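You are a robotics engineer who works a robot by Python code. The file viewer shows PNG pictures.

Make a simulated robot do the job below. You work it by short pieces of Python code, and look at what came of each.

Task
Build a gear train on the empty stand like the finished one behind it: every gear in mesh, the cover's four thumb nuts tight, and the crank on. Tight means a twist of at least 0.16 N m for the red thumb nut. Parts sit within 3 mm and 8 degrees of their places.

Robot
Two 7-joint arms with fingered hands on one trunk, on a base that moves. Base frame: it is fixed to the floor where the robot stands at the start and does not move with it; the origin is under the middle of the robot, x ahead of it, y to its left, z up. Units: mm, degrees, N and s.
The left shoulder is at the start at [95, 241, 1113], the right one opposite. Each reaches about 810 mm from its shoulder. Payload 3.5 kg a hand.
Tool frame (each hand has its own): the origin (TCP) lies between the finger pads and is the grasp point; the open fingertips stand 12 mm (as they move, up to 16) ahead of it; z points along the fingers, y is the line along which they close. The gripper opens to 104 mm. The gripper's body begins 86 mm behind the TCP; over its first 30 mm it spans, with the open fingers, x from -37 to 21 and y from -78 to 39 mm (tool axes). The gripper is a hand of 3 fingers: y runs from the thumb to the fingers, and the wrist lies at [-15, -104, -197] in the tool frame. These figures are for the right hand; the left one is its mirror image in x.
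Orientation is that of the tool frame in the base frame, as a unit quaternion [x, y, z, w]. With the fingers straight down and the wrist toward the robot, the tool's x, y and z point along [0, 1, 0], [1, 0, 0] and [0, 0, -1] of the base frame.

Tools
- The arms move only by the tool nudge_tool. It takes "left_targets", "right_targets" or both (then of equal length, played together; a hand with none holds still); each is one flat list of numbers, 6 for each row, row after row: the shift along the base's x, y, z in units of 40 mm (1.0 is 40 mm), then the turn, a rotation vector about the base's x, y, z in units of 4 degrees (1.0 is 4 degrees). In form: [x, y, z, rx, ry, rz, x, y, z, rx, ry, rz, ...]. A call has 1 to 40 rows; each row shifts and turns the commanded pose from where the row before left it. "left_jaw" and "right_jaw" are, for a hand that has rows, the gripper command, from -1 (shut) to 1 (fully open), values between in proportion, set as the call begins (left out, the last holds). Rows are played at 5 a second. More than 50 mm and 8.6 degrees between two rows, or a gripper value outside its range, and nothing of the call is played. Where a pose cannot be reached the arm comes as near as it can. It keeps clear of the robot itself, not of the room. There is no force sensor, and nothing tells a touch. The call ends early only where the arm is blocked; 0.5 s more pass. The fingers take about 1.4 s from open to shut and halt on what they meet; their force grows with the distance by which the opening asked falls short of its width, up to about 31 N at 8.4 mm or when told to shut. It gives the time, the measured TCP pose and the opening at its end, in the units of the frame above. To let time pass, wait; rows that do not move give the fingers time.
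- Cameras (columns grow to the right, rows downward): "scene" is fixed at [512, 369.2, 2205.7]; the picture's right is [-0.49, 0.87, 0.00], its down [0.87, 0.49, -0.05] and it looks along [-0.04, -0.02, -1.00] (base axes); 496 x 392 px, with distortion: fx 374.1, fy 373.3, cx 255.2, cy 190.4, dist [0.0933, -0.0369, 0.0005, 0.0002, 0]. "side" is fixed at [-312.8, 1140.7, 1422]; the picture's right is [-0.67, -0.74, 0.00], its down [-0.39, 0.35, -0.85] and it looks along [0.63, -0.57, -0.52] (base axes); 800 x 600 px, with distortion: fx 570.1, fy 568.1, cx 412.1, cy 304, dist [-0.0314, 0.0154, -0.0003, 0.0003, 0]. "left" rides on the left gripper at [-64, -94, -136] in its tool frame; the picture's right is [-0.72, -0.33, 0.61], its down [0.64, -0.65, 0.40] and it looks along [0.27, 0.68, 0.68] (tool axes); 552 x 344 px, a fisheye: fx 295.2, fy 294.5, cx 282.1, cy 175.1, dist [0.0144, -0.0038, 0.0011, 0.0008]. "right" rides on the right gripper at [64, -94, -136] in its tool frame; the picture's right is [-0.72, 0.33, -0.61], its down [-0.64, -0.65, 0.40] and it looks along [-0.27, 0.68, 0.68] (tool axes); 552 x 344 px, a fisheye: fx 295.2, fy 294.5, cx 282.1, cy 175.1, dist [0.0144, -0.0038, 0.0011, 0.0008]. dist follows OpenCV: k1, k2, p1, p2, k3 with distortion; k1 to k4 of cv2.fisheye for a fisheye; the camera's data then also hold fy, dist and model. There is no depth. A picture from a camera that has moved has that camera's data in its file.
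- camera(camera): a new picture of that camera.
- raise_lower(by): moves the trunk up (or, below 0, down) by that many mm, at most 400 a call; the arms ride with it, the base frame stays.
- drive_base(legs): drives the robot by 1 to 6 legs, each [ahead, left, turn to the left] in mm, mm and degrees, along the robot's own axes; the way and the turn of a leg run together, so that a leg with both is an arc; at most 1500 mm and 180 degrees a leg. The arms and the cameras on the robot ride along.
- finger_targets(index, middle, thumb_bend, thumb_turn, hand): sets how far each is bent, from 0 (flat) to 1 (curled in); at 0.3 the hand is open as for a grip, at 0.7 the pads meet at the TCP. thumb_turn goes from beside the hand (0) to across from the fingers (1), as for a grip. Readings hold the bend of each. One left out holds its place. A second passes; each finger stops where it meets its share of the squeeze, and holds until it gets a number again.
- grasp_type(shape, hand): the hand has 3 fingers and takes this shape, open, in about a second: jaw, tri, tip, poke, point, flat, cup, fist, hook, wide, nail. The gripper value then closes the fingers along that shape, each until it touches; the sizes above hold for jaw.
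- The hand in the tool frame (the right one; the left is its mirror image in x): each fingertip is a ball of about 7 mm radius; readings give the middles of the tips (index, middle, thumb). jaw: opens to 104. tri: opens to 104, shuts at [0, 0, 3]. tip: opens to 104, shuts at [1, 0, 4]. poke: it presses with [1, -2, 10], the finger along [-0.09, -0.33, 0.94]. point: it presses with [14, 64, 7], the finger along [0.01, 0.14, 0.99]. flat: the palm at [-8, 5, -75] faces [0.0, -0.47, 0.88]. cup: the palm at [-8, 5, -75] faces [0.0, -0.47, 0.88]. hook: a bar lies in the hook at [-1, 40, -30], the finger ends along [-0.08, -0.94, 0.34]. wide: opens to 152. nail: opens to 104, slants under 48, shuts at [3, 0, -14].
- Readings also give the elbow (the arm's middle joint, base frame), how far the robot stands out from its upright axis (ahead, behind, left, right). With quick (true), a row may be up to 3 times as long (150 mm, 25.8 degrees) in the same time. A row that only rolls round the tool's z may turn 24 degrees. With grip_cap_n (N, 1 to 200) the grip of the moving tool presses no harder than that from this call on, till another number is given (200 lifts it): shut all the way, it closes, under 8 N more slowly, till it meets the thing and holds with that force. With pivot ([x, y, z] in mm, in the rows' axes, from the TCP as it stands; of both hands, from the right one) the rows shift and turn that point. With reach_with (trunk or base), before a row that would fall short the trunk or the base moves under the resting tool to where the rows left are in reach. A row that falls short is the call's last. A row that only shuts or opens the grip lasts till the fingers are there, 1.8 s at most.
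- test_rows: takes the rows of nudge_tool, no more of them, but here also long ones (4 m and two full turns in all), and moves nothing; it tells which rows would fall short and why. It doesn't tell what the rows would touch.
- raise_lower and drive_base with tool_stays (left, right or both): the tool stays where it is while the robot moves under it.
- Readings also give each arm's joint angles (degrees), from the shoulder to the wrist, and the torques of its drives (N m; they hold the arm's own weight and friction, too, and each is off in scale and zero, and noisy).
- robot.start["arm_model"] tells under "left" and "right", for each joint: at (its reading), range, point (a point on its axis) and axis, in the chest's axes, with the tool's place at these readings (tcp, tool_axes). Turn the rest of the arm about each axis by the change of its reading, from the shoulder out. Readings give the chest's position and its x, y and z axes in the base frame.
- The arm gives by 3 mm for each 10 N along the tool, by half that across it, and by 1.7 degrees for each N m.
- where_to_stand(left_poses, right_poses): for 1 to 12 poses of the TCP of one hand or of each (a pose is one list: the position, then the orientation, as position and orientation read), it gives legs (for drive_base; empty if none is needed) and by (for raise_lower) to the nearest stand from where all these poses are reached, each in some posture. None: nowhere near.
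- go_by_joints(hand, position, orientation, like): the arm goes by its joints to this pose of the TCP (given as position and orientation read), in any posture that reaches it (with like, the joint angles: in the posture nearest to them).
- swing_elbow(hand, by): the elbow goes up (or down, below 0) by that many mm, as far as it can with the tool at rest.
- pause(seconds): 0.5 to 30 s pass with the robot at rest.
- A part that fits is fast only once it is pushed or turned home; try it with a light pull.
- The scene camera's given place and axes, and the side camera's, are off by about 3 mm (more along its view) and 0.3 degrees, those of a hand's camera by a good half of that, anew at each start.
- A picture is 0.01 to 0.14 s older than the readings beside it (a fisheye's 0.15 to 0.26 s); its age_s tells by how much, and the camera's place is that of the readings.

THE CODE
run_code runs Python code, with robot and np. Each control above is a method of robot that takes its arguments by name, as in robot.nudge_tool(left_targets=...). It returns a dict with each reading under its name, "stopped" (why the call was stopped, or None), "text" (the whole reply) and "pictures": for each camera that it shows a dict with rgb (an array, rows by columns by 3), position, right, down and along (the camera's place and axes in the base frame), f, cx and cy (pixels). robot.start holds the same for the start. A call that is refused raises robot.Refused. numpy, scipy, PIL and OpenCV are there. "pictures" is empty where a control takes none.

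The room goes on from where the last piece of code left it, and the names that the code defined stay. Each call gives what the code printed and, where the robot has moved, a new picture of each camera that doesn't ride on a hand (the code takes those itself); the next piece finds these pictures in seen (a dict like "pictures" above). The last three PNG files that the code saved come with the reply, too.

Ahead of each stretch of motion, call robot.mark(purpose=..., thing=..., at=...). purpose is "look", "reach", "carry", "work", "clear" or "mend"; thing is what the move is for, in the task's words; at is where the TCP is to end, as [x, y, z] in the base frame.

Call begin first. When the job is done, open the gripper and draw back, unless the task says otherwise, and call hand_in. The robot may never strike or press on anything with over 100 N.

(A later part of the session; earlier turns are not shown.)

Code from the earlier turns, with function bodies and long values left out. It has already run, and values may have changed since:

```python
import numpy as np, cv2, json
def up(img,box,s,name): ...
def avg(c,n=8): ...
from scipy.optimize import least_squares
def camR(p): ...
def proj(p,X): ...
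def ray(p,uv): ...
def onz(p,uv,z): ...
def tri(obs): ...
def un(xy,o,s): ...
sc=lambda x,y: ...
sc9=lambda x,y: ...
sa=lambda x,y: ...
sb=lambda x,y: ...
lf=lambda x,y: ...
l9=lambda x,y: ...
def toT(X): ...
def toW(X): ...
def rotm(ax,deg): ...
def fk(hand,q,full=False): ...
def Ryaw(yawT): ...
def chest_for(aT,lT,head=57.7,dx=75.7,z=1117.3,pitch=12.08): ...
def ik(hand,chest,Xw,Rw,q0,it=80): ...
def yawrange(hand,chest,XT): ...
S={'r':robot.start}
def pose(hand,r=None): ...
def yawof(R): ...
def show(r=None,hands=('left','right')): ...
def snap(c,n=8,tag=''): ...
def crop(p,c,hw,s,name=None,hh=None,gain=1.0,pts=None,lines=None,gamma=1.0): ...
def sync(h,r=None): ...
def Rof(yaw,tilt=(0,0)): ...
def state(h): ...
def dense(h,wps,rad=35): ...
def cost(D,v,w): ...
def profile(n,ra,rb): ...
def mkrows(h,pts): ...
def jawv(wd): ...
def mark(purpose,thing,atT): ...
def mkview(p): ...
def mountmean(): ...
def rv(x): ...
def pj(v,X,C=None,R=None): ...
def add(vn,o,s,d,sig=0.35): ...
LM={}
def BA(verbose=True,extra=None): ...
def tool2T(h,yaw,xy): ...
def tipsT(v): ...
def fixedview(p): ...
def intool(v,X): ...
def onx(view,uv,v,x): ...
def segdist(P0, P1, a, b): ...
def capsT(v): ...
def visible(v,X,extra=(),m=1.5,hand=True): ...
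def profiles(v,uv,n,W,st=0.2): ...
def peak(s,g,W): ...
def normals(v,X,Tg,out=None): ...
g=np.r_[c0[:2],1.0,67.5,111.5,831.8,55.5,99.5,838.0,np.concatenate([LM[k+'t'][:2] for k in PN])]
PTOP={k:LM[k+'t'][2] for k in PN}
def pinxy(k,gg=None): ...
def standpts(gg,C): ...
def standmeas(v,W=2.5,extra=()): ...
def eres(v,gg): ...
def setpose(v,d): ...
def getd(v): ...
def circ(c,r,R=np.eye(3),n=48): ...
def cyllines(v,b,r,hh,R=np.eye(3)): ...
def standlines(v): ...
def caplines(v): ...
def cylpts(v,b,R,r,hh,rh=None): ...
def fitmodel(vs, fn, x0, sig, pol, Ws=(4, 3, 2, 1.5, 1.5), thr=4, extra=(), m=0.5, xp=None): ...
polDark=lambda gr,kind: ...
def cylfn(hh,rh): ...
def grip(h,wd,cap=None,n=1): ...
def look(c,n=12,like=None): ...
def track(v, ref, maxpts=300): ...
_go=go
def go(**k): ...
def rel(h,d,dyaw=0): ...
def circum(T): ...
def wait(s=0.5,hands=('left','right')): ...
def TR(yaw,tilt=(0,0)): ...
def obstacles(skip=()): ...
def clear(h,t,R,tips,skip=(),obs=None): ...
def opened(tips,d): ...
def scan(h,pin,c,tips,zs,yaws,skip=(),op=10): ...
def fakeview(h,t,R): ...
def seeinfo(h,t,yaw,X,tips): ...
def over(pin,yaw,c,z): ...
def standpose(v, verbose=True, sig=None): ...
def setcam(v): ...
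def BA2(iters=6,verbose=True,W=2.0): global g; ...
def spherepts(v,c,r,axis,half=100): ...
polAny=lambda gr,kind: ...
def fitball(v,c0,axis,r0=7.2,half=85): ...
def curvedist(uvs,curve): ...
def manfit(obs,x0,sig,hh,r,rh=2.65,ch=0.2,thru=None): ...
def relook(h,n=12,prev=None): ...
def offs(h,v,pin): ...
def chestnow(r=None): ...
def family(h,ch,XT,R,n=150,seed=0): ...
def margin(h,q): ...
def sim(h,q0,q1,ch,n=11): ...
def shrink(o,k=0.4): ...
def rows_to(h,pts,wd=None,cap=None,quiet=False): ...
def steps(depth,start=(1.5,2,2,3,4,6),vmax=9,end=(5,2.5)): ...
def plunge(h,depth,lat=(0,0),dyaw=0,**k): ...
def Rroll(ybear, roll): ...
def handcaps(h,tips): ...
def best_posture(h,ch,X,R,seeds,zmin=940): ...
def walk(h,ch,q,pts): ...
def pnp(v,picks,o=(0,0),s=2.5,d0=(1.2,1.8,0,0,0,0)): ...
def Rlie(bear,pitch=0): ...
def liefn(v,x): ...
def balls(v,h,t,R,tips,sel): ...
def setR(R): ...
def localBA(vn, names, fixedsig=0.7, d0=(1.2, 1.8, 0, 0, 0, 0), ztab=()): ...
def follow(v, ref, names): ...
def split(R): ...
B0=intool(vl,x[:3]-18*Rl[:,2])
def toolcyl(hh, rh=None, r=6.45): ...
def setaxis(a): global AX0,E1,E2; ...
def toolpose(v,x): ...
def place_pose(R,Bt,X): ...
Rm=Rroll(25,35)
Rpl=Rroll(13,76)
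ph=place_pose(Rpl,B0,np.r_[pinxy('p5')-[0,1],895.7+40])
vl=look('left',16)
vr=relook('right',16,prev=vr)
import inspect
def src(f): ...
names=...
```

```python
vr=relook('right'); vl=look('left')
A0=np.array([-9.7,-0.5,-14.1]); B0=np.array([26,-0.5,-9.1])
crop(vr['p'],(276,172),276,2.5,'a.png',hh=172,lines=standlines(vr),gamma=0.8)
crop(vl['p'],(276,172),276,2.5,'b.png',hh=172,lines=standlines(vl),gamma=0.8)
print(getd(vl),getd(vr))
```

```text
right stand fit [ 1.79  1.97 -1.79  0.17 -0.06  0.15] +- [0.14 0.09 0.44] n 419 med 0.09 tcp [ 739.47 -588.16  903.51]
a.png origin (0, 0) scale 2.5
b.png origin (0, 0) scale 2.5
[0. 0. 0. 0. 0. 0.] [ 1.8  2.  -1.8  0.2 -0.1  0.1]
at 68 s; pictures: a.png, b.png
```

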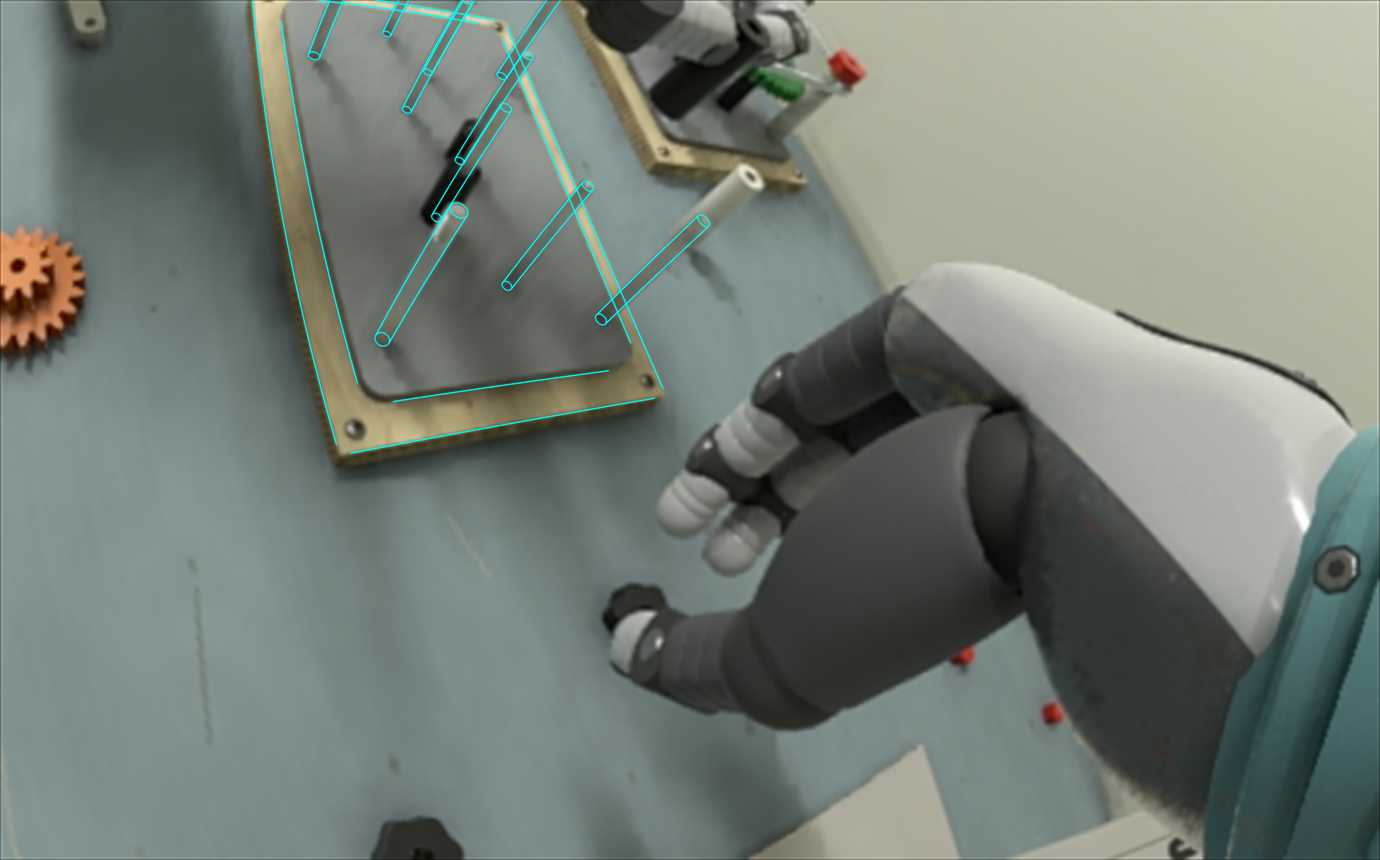

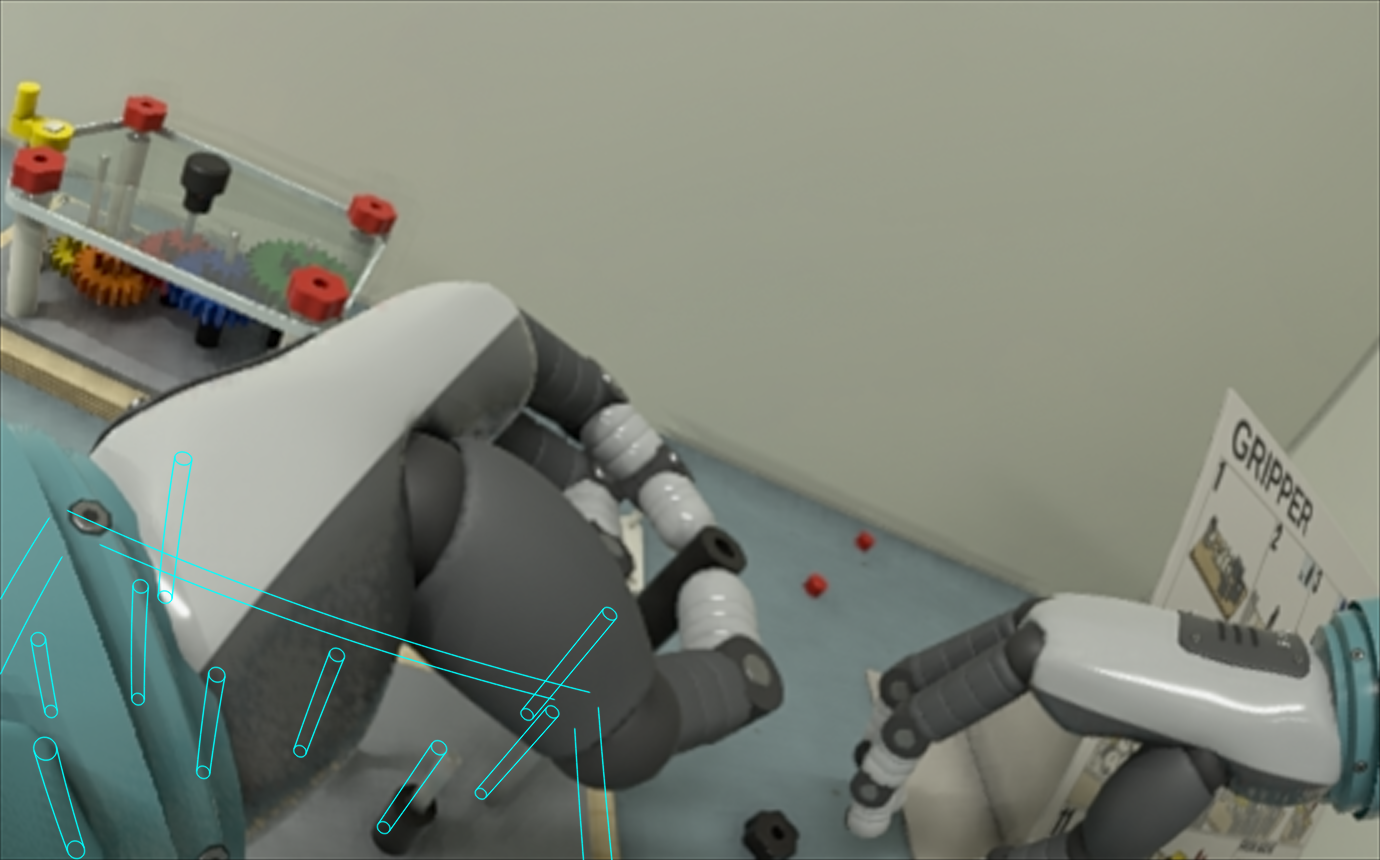

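```python
pnp(vl,{'mnut1':(39,159),'mnut2':(146,102),'mnut3':(373,203),'mnut4':(318,281),'mknob':(207,160)},d0=(1,1.5,0,0,0,0))
standpose(vl,sig=np.array([2.5]*3+[0.25]*3))
setaxis(A0-B0); HV=vl
b,R=toolpose(vl,np.r_[B0,0,0]); print(b,R[:,2])
crop(vl['p'],(235,280),100,6,'b.png',hh=65,lines=standlines(vl)+cyllines(vl,b,6.45,36,R),gamma=0.7)
crop(vr['p'],(275,40),50,12,'a.png',hh=40,lines=cyllines(vr,b,6.45,36,R),gamma=0.6)
crop(vl['p'],(275,235),40,12,'c.png',hh=40,lines=cyllines(vl,b,6.45,36,R),gamma=0.6)
```

```text
pnp [ 0.89  2.26 -0.16  0.01  0.05  0.05] {'mnut1': [0.4, -1.0], 'mnut2': [-0.5, 0.1], 'mnut3': [-0.1, 0.1], 'mnut4': [0.3, -0.2], 'mknob': [-0.4, 0.6]}
left stand fit [ 1.79  3.24  0.15  0.03 -0.03 -0.  ] +- [1.41 1.03 1.8 ] n 21 med 0.09 tcp [ 774.22 -479.04  958.35]
[ 770.3 -464.3  935.4] [ 0.  -0.1  1. ]
b.png origin (135, 215) scale 6
a.png origin (225, 0) scale 12
c.png origin (235, 195) scale 12
at 68 s; pictures: b.png, a.png, c.png
```

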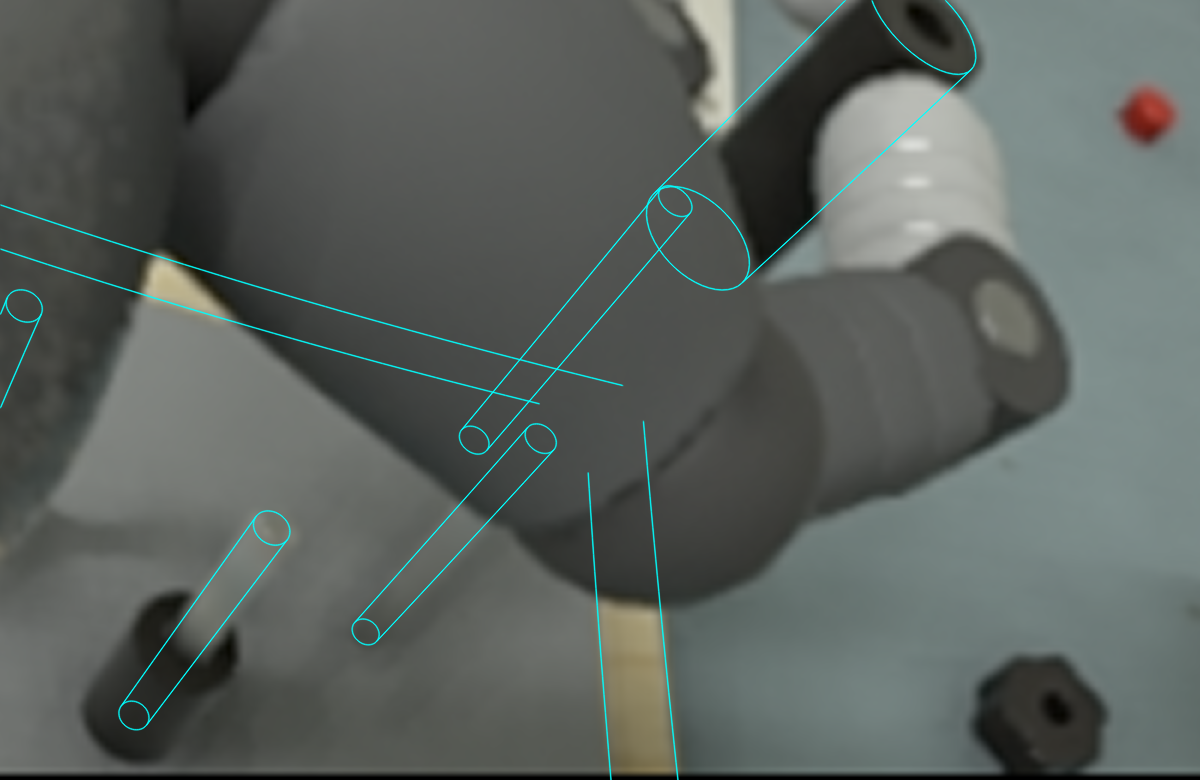

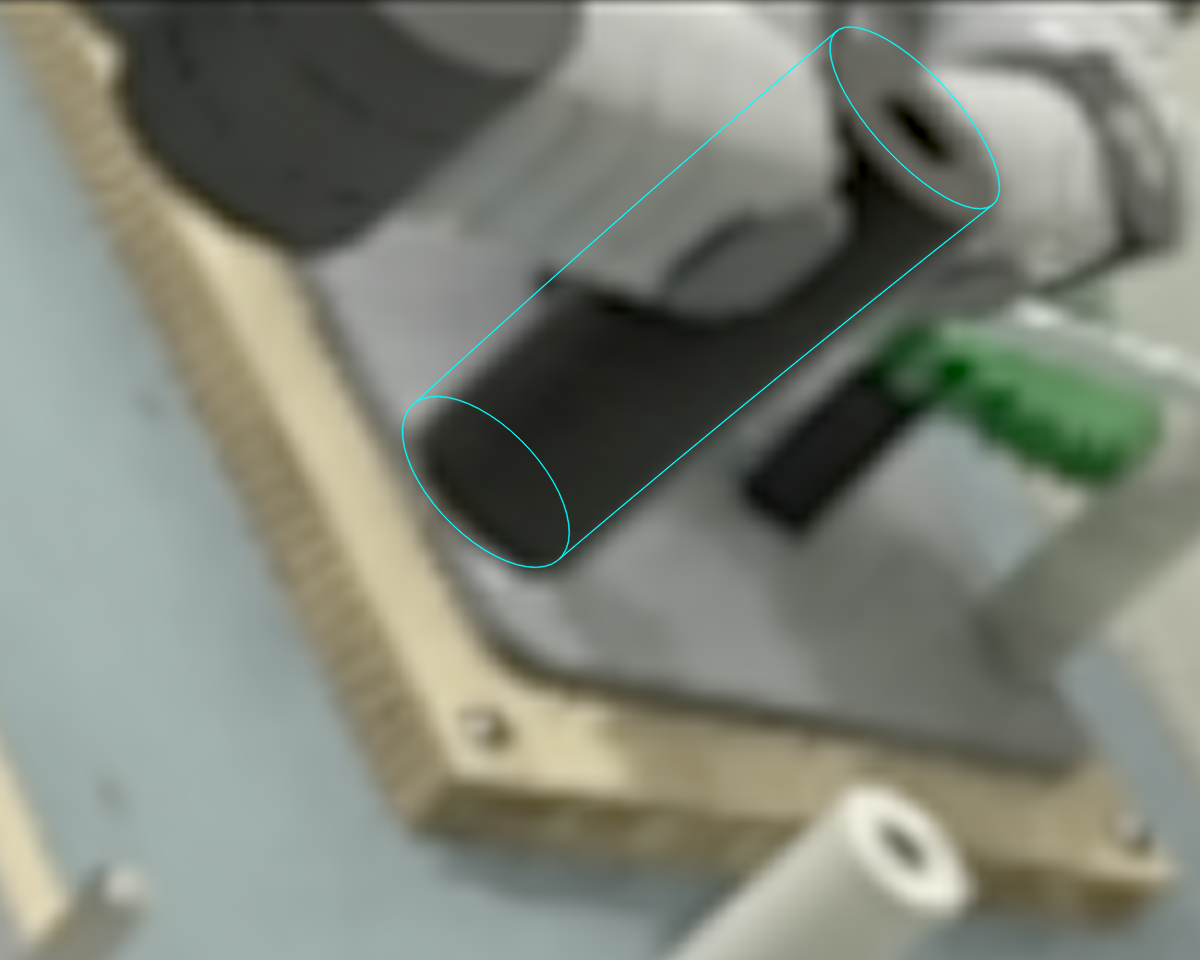

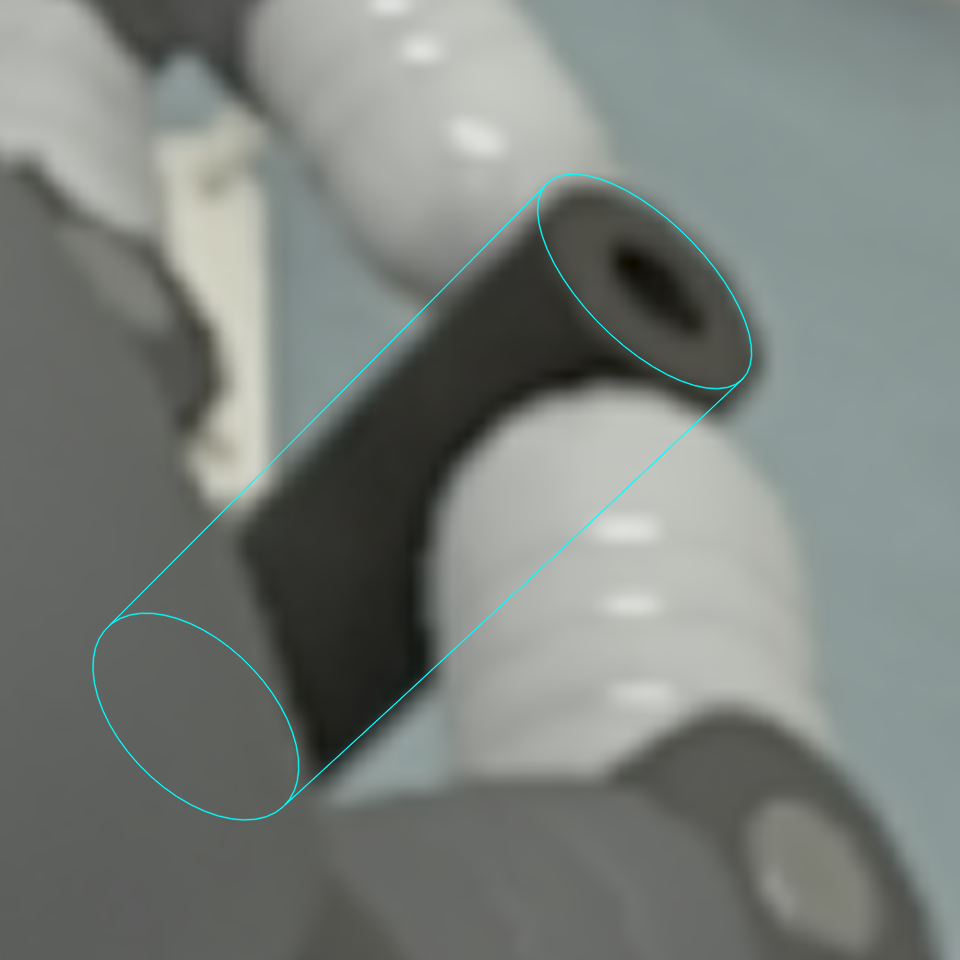

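```python
def jointfit(vh,vo,hh,x0,manual,picks=None,d0=None,r=6.45,sigx=(1,1,1,2,2),sigd=(1.5,1.5,1.5,.2,.2,.2),extra=None):
    # vh: holder's view (pose free), vo: other views (fixed). manual: (view,origin,scale,kind,pts)
    d0=np.array(d0,float); x0=np.array(x0,float)
    def res(y):
        setpose(vh,y[:6]); b,R=toolpose(vh,y[6:]); out=[]
        for v,o,s,kind,pts in manual:
            q=np.array([un(p,o,s) for p in pts])
            if kind=='c': out.append((pj(v,b+R[:,2]*hh)[0]-q[0])/0.35); continue
            if kind=='side':
                L=cyllines(v,b,r,hh,R)[2:]; d=np.array([curvedist(q,l) for l in L]); out.append(d[np.argmin(np.abs(d),0),np.arange(len(q))]/0.4); continue
            c={'top':circ(b+R[:,2]*(hh-.2),r-.2,R,96),'bot':circ(b+R[:,2]*.2,r-.2,R,96)}[kind]
            out.append(curvedist(q,pj(v,c))/0.5)
        if picks:
            X=np.array([k[0] for k in picks]); q=np.array([un(*k[1:4]) for k in picks]); out.append(((pj(vh,X)-q)/np.array([k[4] for k in picks])[:,None]).ravel())
        if extra: out.append(extra())
        if 'em' in vh and len(vh['em'][0]): out.append(eres(vh,g))
        return np.r_[np.concatenate(out),(y[:6]-d0)/sigd,(y[6:]-x0)/sigx]
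    y0=np.r_[getd(vh),x0]; r_=least_squares(lambda d:res(y0+d),np.zeros(11),method='lm'); y=y0+r_.x; res(y)
    Cv=np.linalg.inv(r_.jac.T@r_.jac); b,R=toolpose(vh,y[6:])
    J=np.zeros((3,11))
    for i in range(11):
        z=y.copy(); z[i]+=0.01; setpose(vh,z[:6]); J[:,i]=(toolpose(vh,z[6:])[0]-b)/0.01
    setpose(vh,y[:6])
    with np.printoptions(precision=2): print('d',y[:6],'x',y[6:],'bottom',b,'+-',np.sqrt(np.diag(J@Cv@J.T)),'axis',R[:,2]*57.3,'res',np.round(r_.fun[:sum(2 if m[3]=='c' else len(m[4]) for m in manual)+2*len(picks or [])],1))
    return y[6:],b,R
man=[(vr,(225,0),12,'c',[(921,131)]),(vr,(225,0),12,'side',[(470,362),(520,315),(640,500),(760,402),(880,307)]),(vr,(225,0),12,'bot',[(445,505),(490,550),(421,450)]),
 (vl,(235,195),12,'c',[(660,290)]),(vl,(235,195),12,'side',[(280,478),(380,375),(370,742),(420,697)])]
pk=[(LM[k],q,(0,0),2.5,0.9) for k,q in {'mnut1':(39,159),'mnut2':(146,102),'mnut3':(373,203),'mnut4':(318,281),'mknob':(207,160)}.items()]
pk+=[(np.r_[pinxy('p4'),864.7],(186,643),(135,215),6,0.9),(np.r_[pinxy('p4'),895.5],(279,535),(135,215),6,0.7)]
xs,b,R=jointfit(vl,vr,36,np.r_[B0,0,0],man,pk,d0=(1,1.5,0,0,0,0))
print(pinxy('p5')-b[:2], vl['C'],vr['C'])
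```

```text
d [ 2.38  3.44  0.05 -0.08  0.19 -0.06] x [25.88 -0.83 -8.71  0.61 -0.32] bottom [ 770.56 -464.6   935.32] +- [0.26 0.23 0.19] axis [ 1.55 -6.71 56.88] res [ 0.4 -0.9 -0.   0.4  0.1  0.2  0.2  0.6  0.2  1.3  0.5  0.1 -0.8 -0.1 -0.1 -0.  -0.  -0.7 -0.7  0.1  0.2  0.4  0.8  0.6 -0.4  1.   0.8 -0.5 -1.7 -0.9]
[-1.7 -0.6] [ 656.7 -386.6 1057.2] [ 624.6 -592.3 1036. ]
at 68 s; pictures: none, as the robot has not moved
```

```python
dprev=getd(vl).copy()
tgt=rel('left',(-1.5,-0.5,-35.5)); mark('carry','tall spacer',rel('left',(-1.7,0,-48)))
go(L=[tgt],v=10,ra=1.5,rb=2.5)
vr=relook('right',prev=vr); vl=look('left'); setpose(vl,dprev); standpose(vl,sig=np.array([2.5]*3+[0.25]*3)); setpose(vl,dprev)
b,R=toolpose(vl,xs); print(b)
crop(vl['p'],(276,172),276,2.5,'b.png',hh=172,lines=standlines(vl)+cyllines(vl,b,6.45,36,R),gamma=0.8)
c=pj(vr,b+[0,0,10])[0]; crop(vr['p'],c,45,12,'a.png',hh=40,lines=cyllines(vr,b,6.45,36,R)+standlines(vr),gamma=0.6)
crop(vl['p'],(275,235),40,12,'c.png',hh=40,lines=cyllines(vl,b,6.45,36,R),gamma=0.6)
```

```text
left T [ 770.4 -482.5  924.7] yaw 12.8 tilt [-73.8 -16.6] w 9.7 elb [541.4 -47.9 932.4] q [ 63  14 -75  99  -9 -43 145]
t 69.2 base T [ 206.9 -336.8] 57.3 chest [ 282.8 -334.  1118.1] stopped None
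  left cmd [ 771.2 -481.4  923.2   13.   -74.1  -17.1] err [-0.8 -1.1  1.5] tips [[-2.7, 11.0, -13.9], [8.5, -2.7, -56.0], [-3.1, -13.6, -14.6]]
  > left joints allow a turn about the tool's z of: [30.0, -140.0]
right stand fit [ 1.93  2.11 -2.54  0.18 -0.02  0.18] +- [0.15 0.11 0.5 ] n 346 med 0.11 tcp [ 739.53 -588.07  903.26]
left stand fit [ 1.15  2.66 -2.1   0.02 -0.02 -0.09] +- [0.55 0.54 0.99] n 22 med 0.13 tcp [ 771.58 -479.82  922.6 ]
[ 768.6 -464.8  901.8]
b.png origin (0, 0) scale 2.5
a.png origin (201, 20) scale 12
c.png origin (235, 195) scale 12
at 69 s; pictures: scene, side, b.png, a.png, c.png
```

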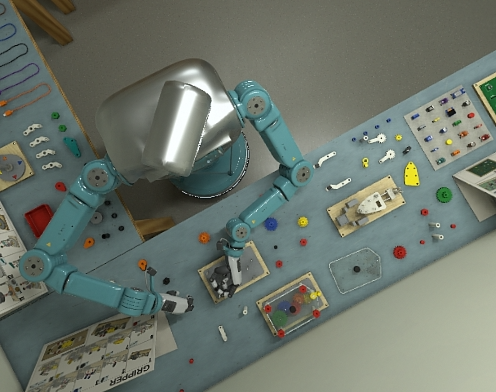

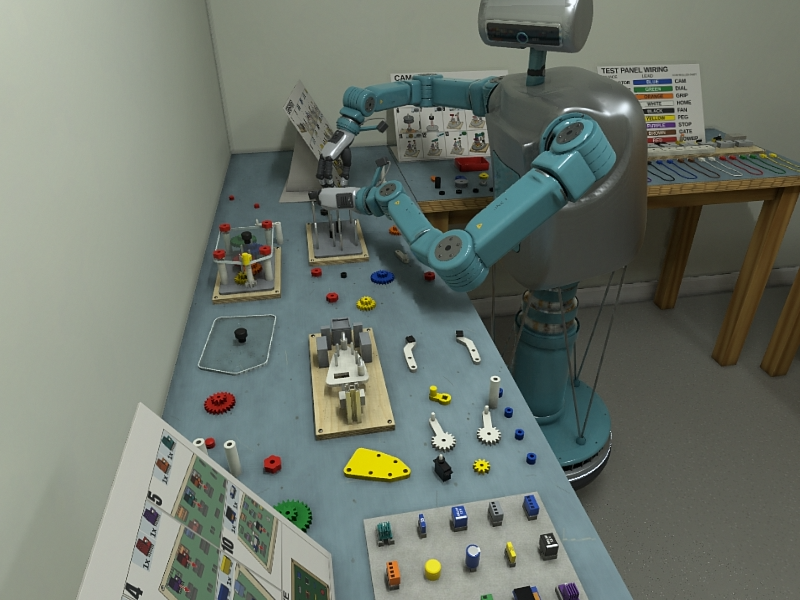

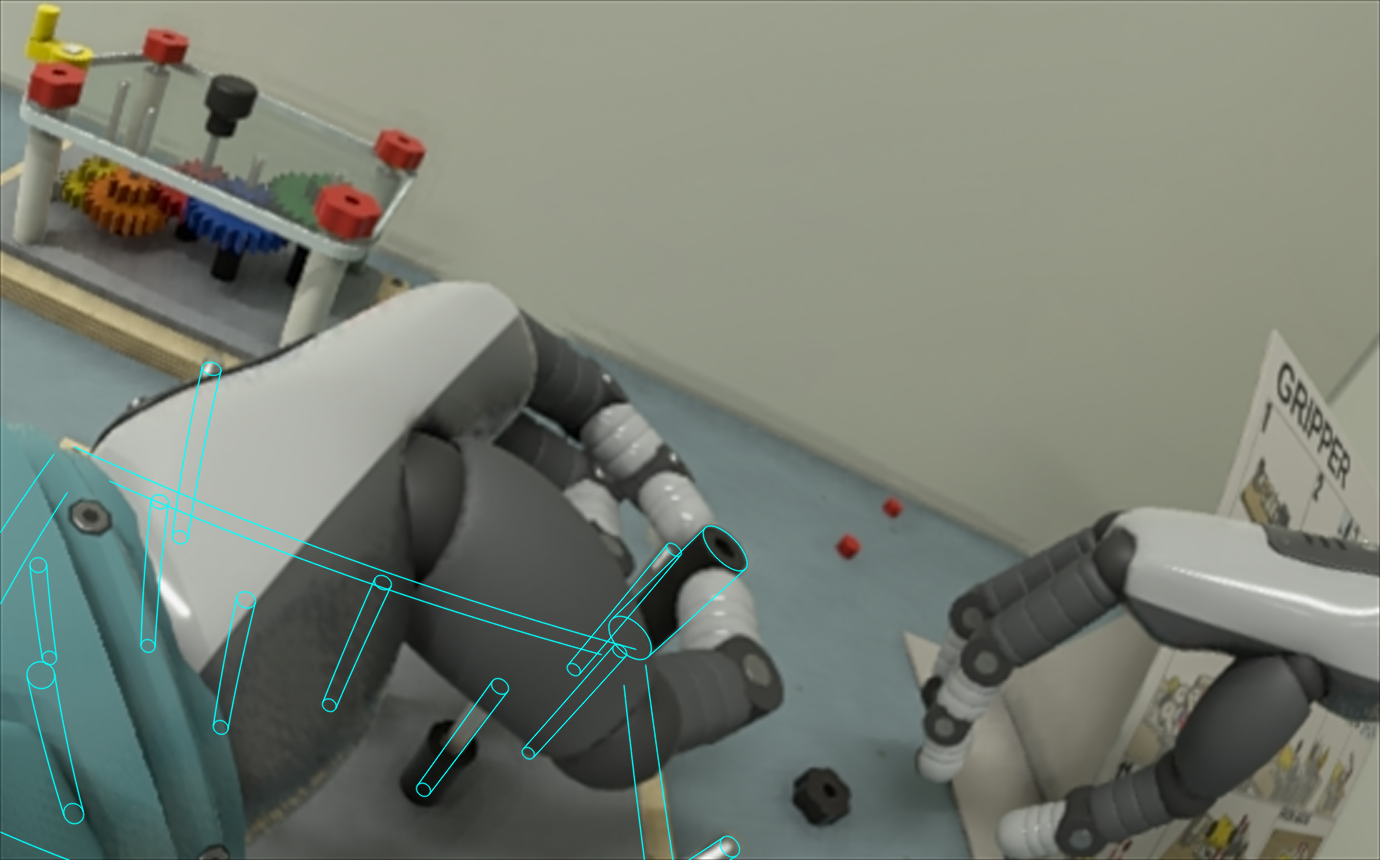

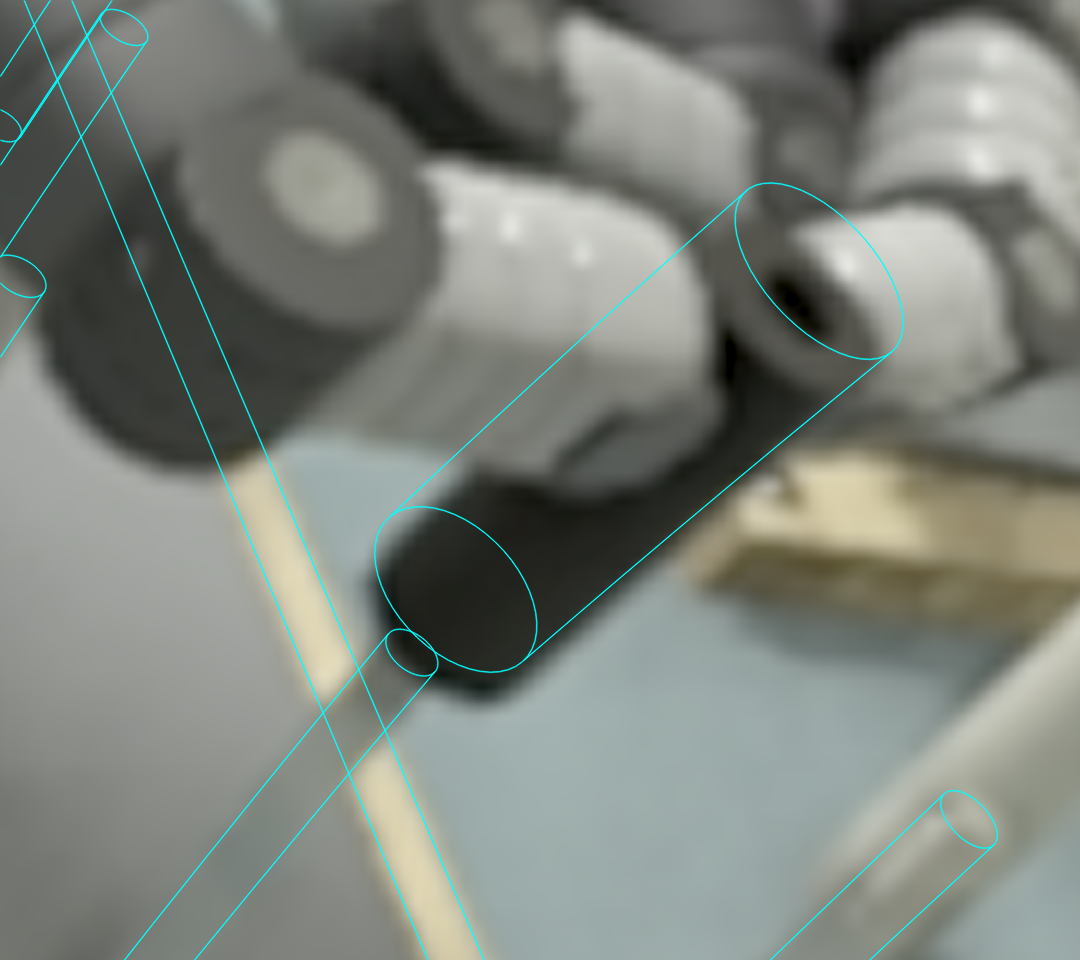

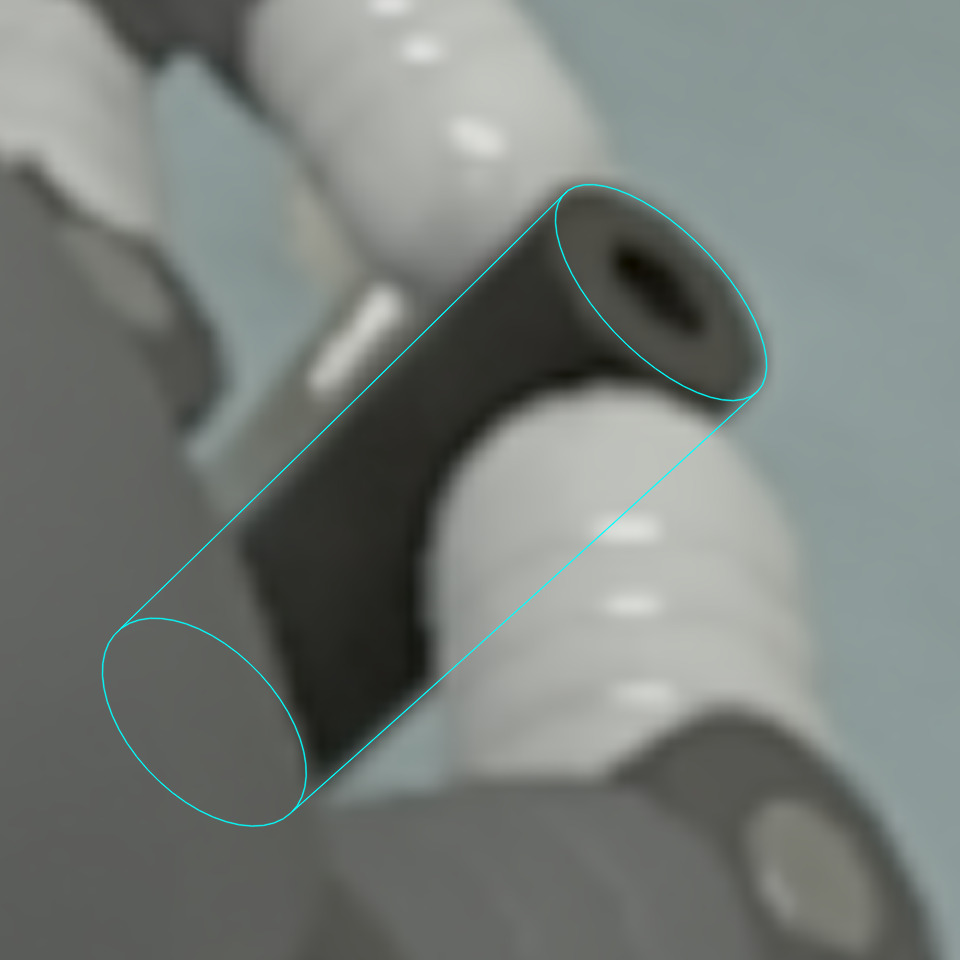

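```python
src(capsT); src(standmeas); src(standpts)
vr['occ']=capsT(vl)+[(b,b+R[:,2]*36,8)]
standpose(vr,sig=np.array([2.5]*3+[0.25]*3))
man=[(vr,(201,20),12,'c',[(797,305)]),(vr,(201,20),12,'side',[(410,520),(440,492),(560,655),(640,585),(760,478)]),(vr,(201,20),12,'bot',[(373,595),(400,655),(450,695),(485,703)]),
 (vl,(235,195),12,'c',[(660,290)]),(vl,(235,195),12,'side',[(280,478),(380,375),(370,742),(420,697)])]
crop(vl['p'],(235,295),90,7,'b.png',hh=50,gamma=0.7)
crop(vl['p'],(90,80),90,7,'a.png',hh=80,gamma=0.8)
```

```text
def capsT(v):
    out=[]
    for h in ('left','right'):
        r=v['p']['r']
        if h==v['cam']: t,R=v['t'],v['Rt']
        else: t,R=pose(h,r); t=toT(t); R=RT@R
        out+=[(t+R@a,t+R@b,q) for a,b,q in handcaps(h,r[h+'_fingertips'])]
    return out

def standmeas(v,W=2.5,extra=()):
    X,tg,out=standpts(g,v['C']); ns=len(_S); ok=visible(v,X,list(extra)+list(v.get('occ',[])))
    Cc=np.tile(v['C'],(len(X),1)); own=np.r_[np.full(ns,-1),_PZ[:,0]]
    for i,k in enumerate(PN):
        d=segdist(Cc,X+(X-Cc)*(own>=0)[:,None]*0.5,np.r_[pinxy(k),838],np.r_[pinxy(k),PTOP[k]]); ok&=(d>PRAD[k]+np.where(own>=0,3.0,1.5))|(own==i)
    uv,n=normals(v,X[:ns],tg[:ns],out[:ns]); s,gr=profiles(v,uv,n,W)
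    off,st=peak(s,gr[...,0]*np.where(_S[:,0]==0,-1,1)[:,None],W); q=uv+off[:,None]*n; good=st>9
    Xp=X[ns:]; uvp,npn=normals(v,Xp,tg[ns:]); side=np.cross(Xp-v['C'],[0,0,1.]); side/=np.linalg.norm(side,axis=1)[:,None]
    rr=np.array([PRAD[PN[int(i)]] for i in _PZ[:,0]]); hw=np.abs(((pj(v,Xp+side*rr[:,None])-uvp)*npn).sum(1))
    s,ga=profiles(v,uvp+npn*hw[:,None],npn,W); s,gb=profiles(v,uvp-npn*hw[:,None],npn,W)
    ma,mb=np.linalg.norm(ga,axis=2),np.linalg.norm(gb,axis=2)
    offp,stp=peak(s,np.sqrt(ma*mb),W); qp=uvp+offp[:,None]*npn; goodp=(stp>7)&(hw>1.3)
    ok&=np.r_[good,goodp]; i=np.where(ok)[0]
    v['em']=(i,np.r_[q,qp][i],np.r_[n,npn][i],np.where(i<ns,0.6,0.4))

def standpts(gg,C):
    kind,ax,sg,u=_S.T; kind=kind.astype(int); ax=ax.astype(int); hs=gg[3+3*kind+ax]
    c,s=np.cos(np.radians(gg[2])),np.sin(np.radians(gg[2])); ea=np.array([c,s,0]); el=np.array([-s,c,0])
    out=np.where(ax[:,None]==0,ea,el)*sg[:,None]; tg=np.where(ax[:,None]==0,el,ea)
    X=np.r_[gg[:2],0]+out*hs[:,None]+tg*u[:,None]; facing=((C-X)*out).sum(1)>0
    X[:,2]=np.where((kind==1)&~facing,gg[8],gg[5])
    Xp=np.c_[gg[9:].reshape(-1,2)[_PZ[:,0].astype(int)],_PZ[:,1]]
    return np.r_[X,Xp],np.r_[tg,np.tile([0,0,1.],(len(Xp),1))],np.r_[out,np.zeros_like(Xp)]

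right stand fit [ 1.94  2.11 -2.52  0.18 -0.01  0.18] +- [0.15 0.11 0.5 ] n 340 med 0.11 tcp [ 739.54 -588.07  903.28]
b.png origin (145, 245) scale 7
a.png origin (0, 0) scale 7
at 69 s; pictures: b.png, a.png
```

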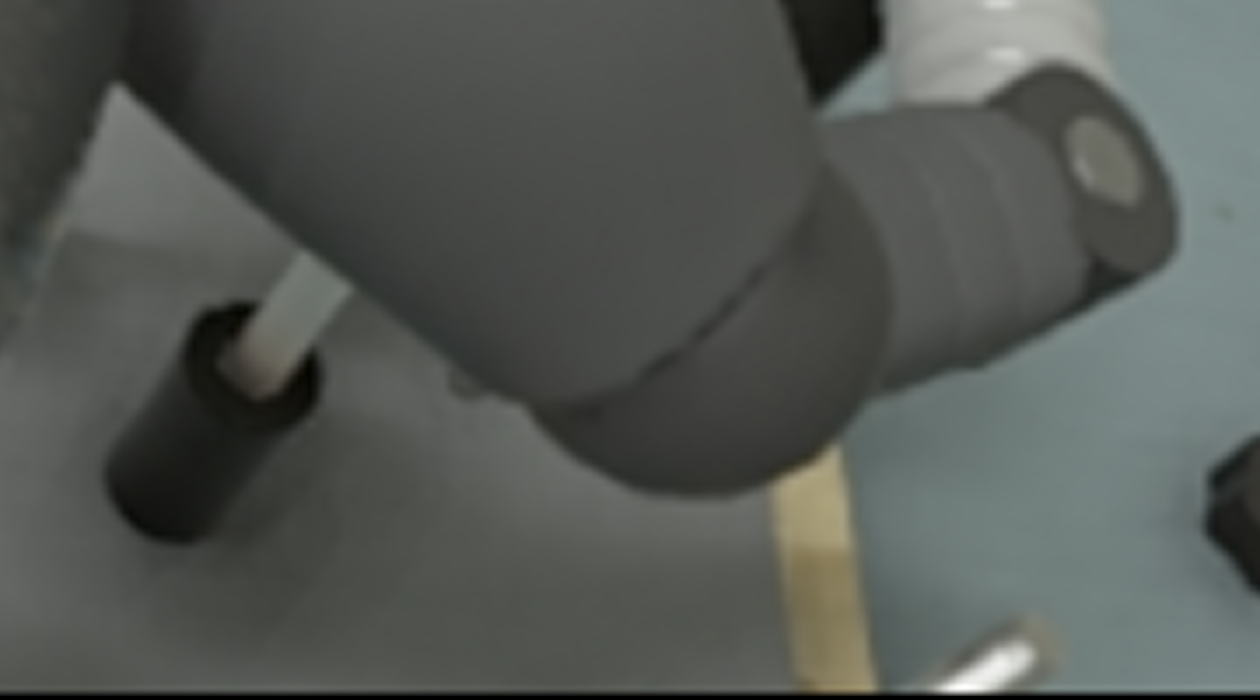

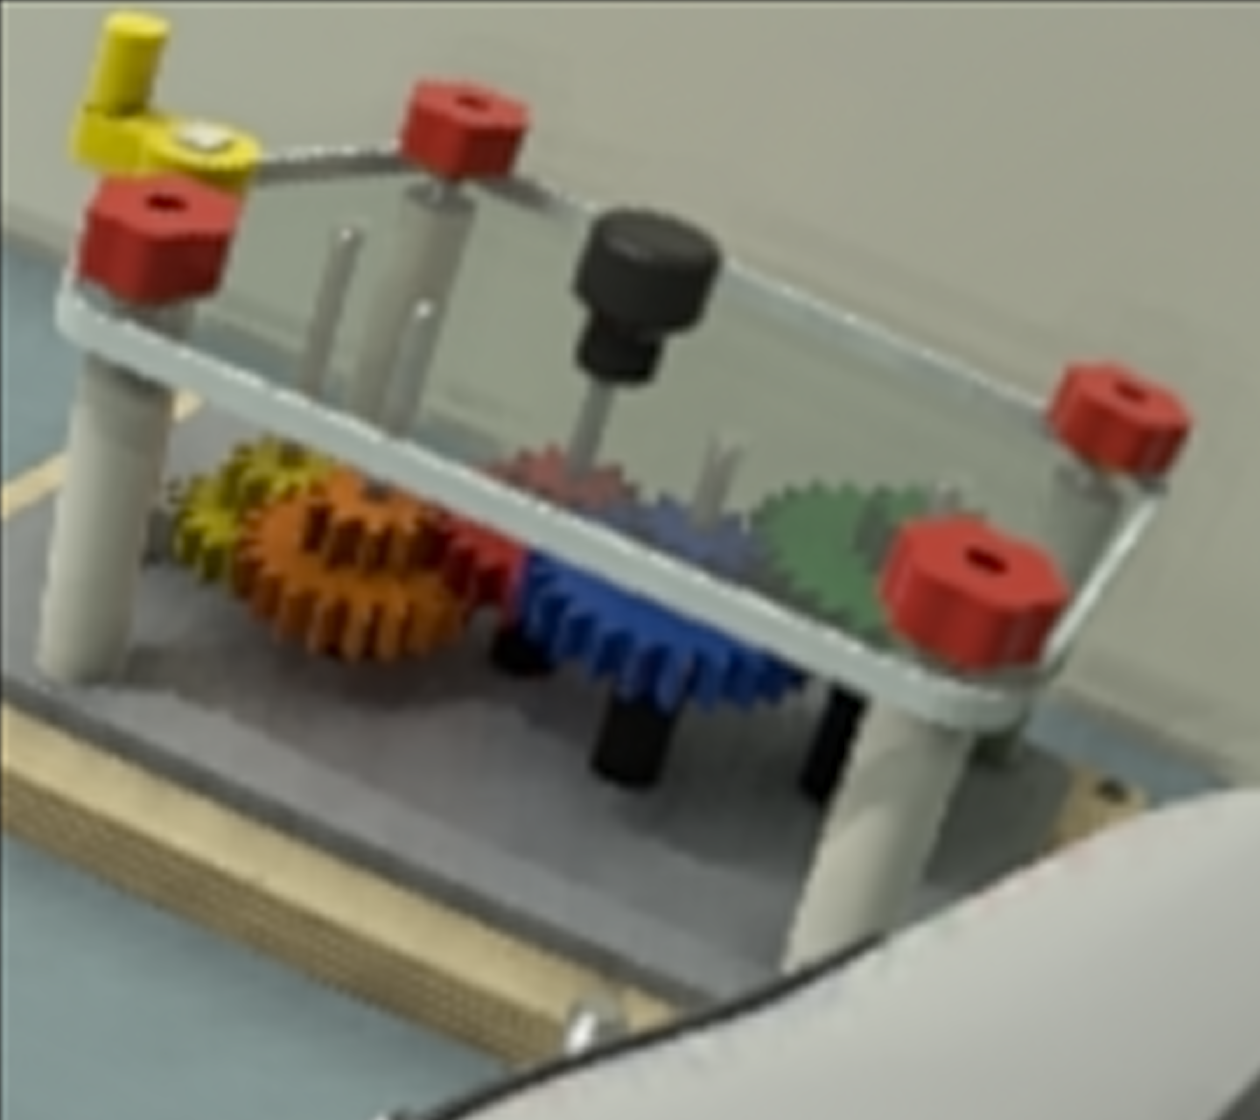

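```python
pk=[(LM[k],q,(0,0),7,0.9) for k,q in {'mnut1':(166,203),'mnut2':(471,100),'mnut3':(1127,391),'mnut4':(985,558),'mknob':(653,240)}.items()]
pk+=[(np.r_[pinxy('p4'),864.7],(252,366),(145,245),7,0.7),(np.r_[pinxy('s4'),902.6],(1030,643),(145,245),7,0.7),(np.r_[pinxy('s2'),902.6],(600,1015),(0,0),7,0.8)]
setpose(vl,np.array([1.15,2.66,-2.1,0,0,0])); standmeas(vl,2)
xs2,b,R=jointfit(vl,vr,36,xs,man,pk,d0=(1.5,2.5,-1,0,0,0),sigx=(.5,.5,.5,1,1))
print(pinxy('p5')-b[:2], b[2]-PTOP['p5'])
crop(vr['p'],c,45,12,'a.png',hh=40,lines=cyllines(vr,b,6.45,36,R)+standlines(vr),gamma=0.6)
crop(vl['p'],(235,275),90,7,'b.png',hh=70,gamma=0.7,lines=cyllines(vl,b,6.45,36,R)+standlines(vl)+cyllines(vl,np.r_[pinxy('p4'),837.7],6.45,27))
for dz in (0,-5,-10,-13):
    print(dz,clear('left',vl['t']+[0,0,dz],vl['Rt'],S['r']['left_fingertips'],skip=('p5',)),clear('left',vl['t']+[0,0,dz],vl['Rt'],opened(S['r']['left_fingertips'],14),skip=('p5',)))
```

```text
d [ 2.12  2.68 -2.09  0.02  0.1   0.22] x [25.88 -0.5  -8.22 -0.02 -0.71] bottom [ 768.73 -465.91  899.58] +- [0.23 0.2  0.2 ] axis [ 0.98 -6.3  56.94] res [ 0.7 -0.3  0.1  0.  -0.4 -0.4  0.2  0.9  0.7  0.2 -0.2  0.4  0.1 -0.6  0.   0.   0.  -0.1  0.3 -0.7  0.1 -0.1  0.1 -0.2  0.6 -0.2 -0.1  0.9 -0.7  0.3 -0.2
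 -1.2 -0.7]
[0.1 0.7] 3.9228103376882473
a.png origin (201, 20) scale 12
b.png origin (145, 205) scale 7
0 (20.8, 's1') (20.8, 's1')
-5 (16.6, 's1') (16.6, 's1')
-10 (12.0, 'p3') (12.0, 'p3')
-13 (9.4, 'p3') (9.4, 'p3')
at 69 s; pictures: a.png, b.png
```

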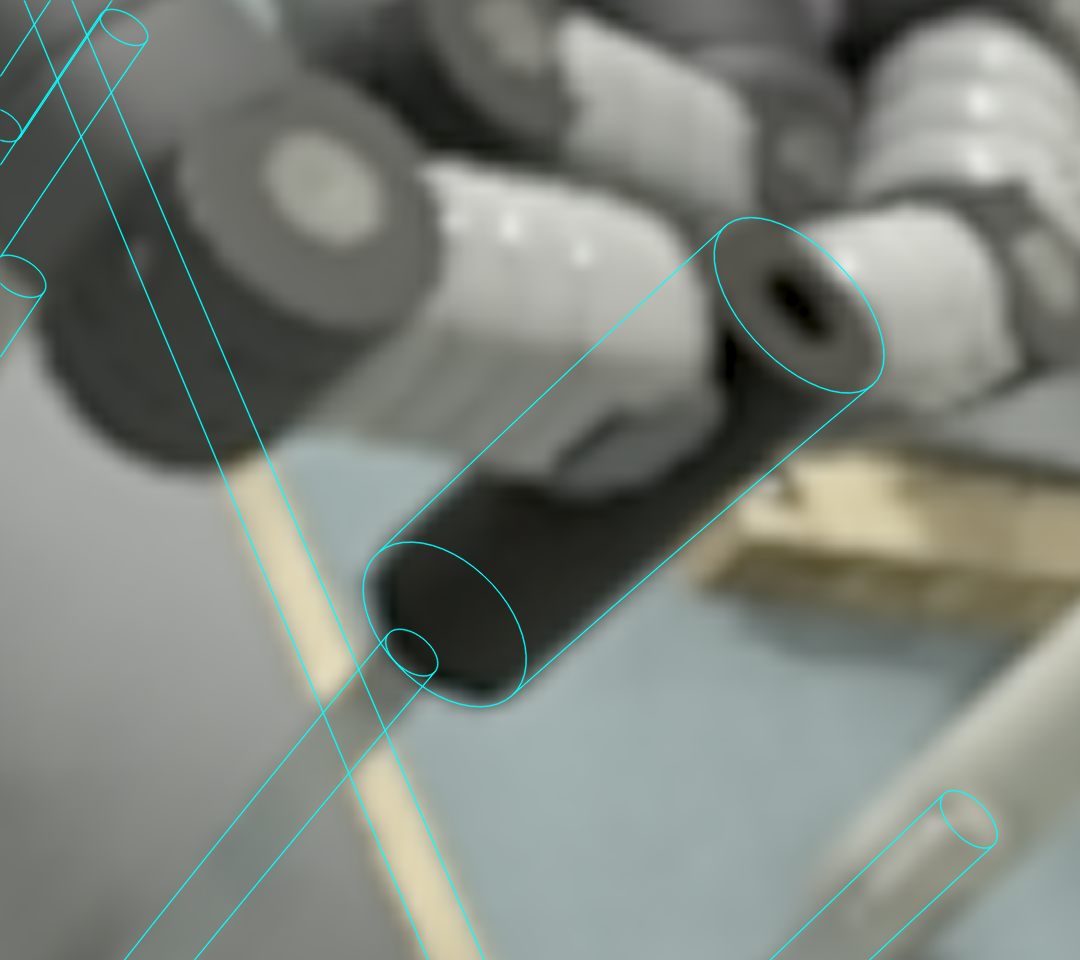

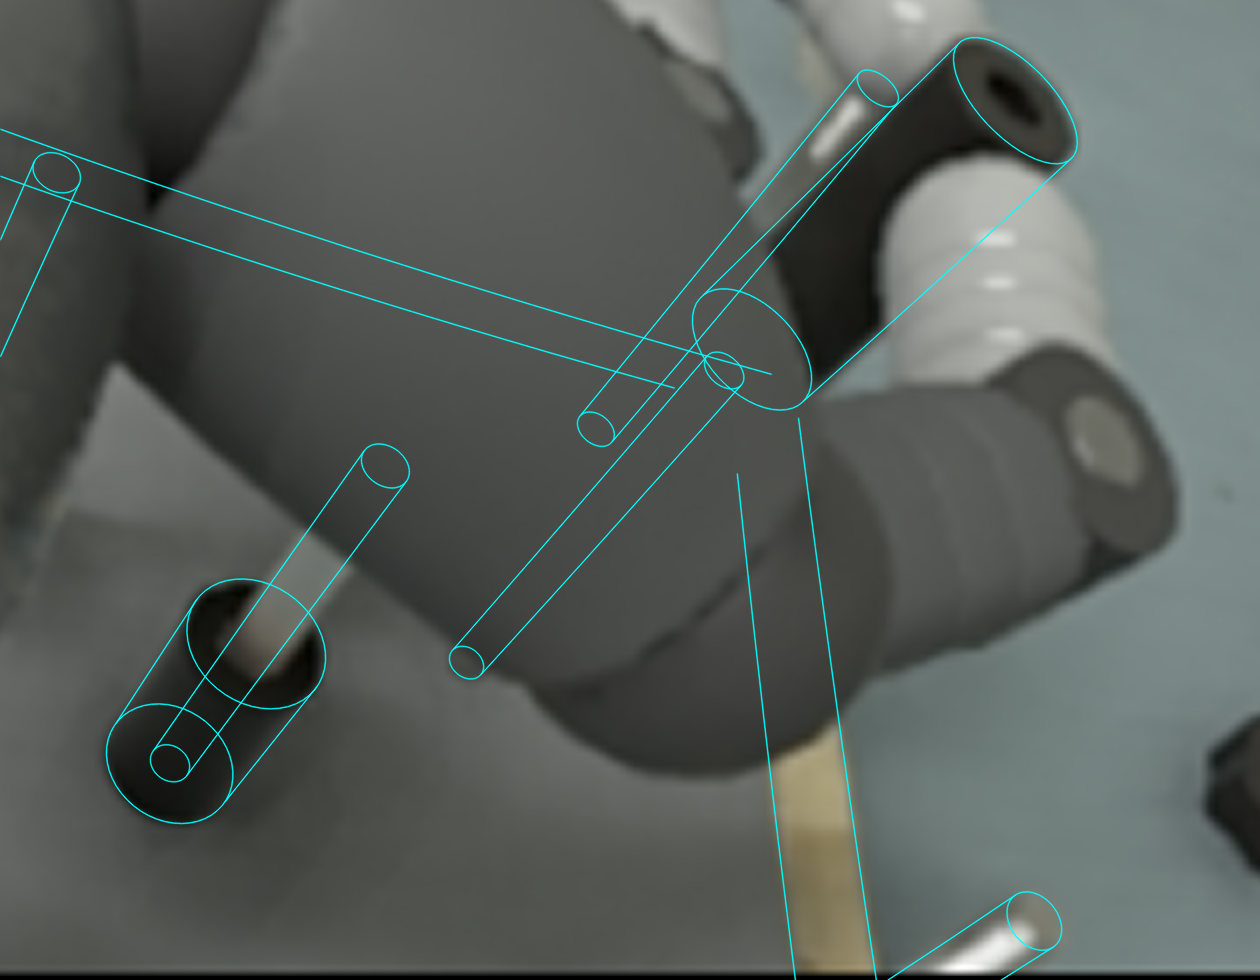

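```python
s=state('left')
rows_to('left',[s+[a,l,z,0,0,0] for a,l,z in [(0.05,0.45,-1.5),(0.05,0.55,-3),(0.05,0.6,-5),(0,0.8,-7),(-0.1,1.3,-9.5),(-0.2,2,-12),(-0.3,2.4,-13.5)]])
d=getd(vl).copy(); vr=relook('right',prev=vr); vl=look('left'); setpose(vl,d); b,R=toolpose(vl,xs2); print(b)
crop(vr['p'],c,45,12,'a.png',hh=40,lines=cyllines(vr,b,6.45,36,R)+standlines(vr),gamma=0.6)
crop(vl['p'],(235,275),90,7,'b.png',hh=70,gamma=0.7,lines=cyllines(vl,b,6.45,36,R)+standlines(vl))
```

```text
left T [ 770.6 -478.7  908.6] yaw 13.0 tilt [-73.8 -16.9] w 9.7 elb [535.4 -46.1 922.7] q [ 61  14 -75  98 -12 -41 146]
t 70.9 base T [ 206.9 -336.8] 57.3 chest [ 282.9 -334.  1118.1] stopped None
  left cmd [ 770.9 -479.   909.7   13.   -74.1  -17.1] err [-0.2  0.3 -1.1] tips [[-2.7, 11.0, -13.9], [8.5, -2.7, -56.0], [-3.1, -13.6, -14.6]]
right stand fit [ 1.98  2.19 -1.59  0.13 -0.05  0.17] +- [0.15 0.14 0.51] n 324 med 0.11 tcp [ 739.59 -587.99  903.91]
[ 768.9 -462.1  883.5]
a.png origin (201, 20) scale 12
b.png origin (145, 205) scale 7
at 71 s; pictures: scene, side, a.png, b.png
```

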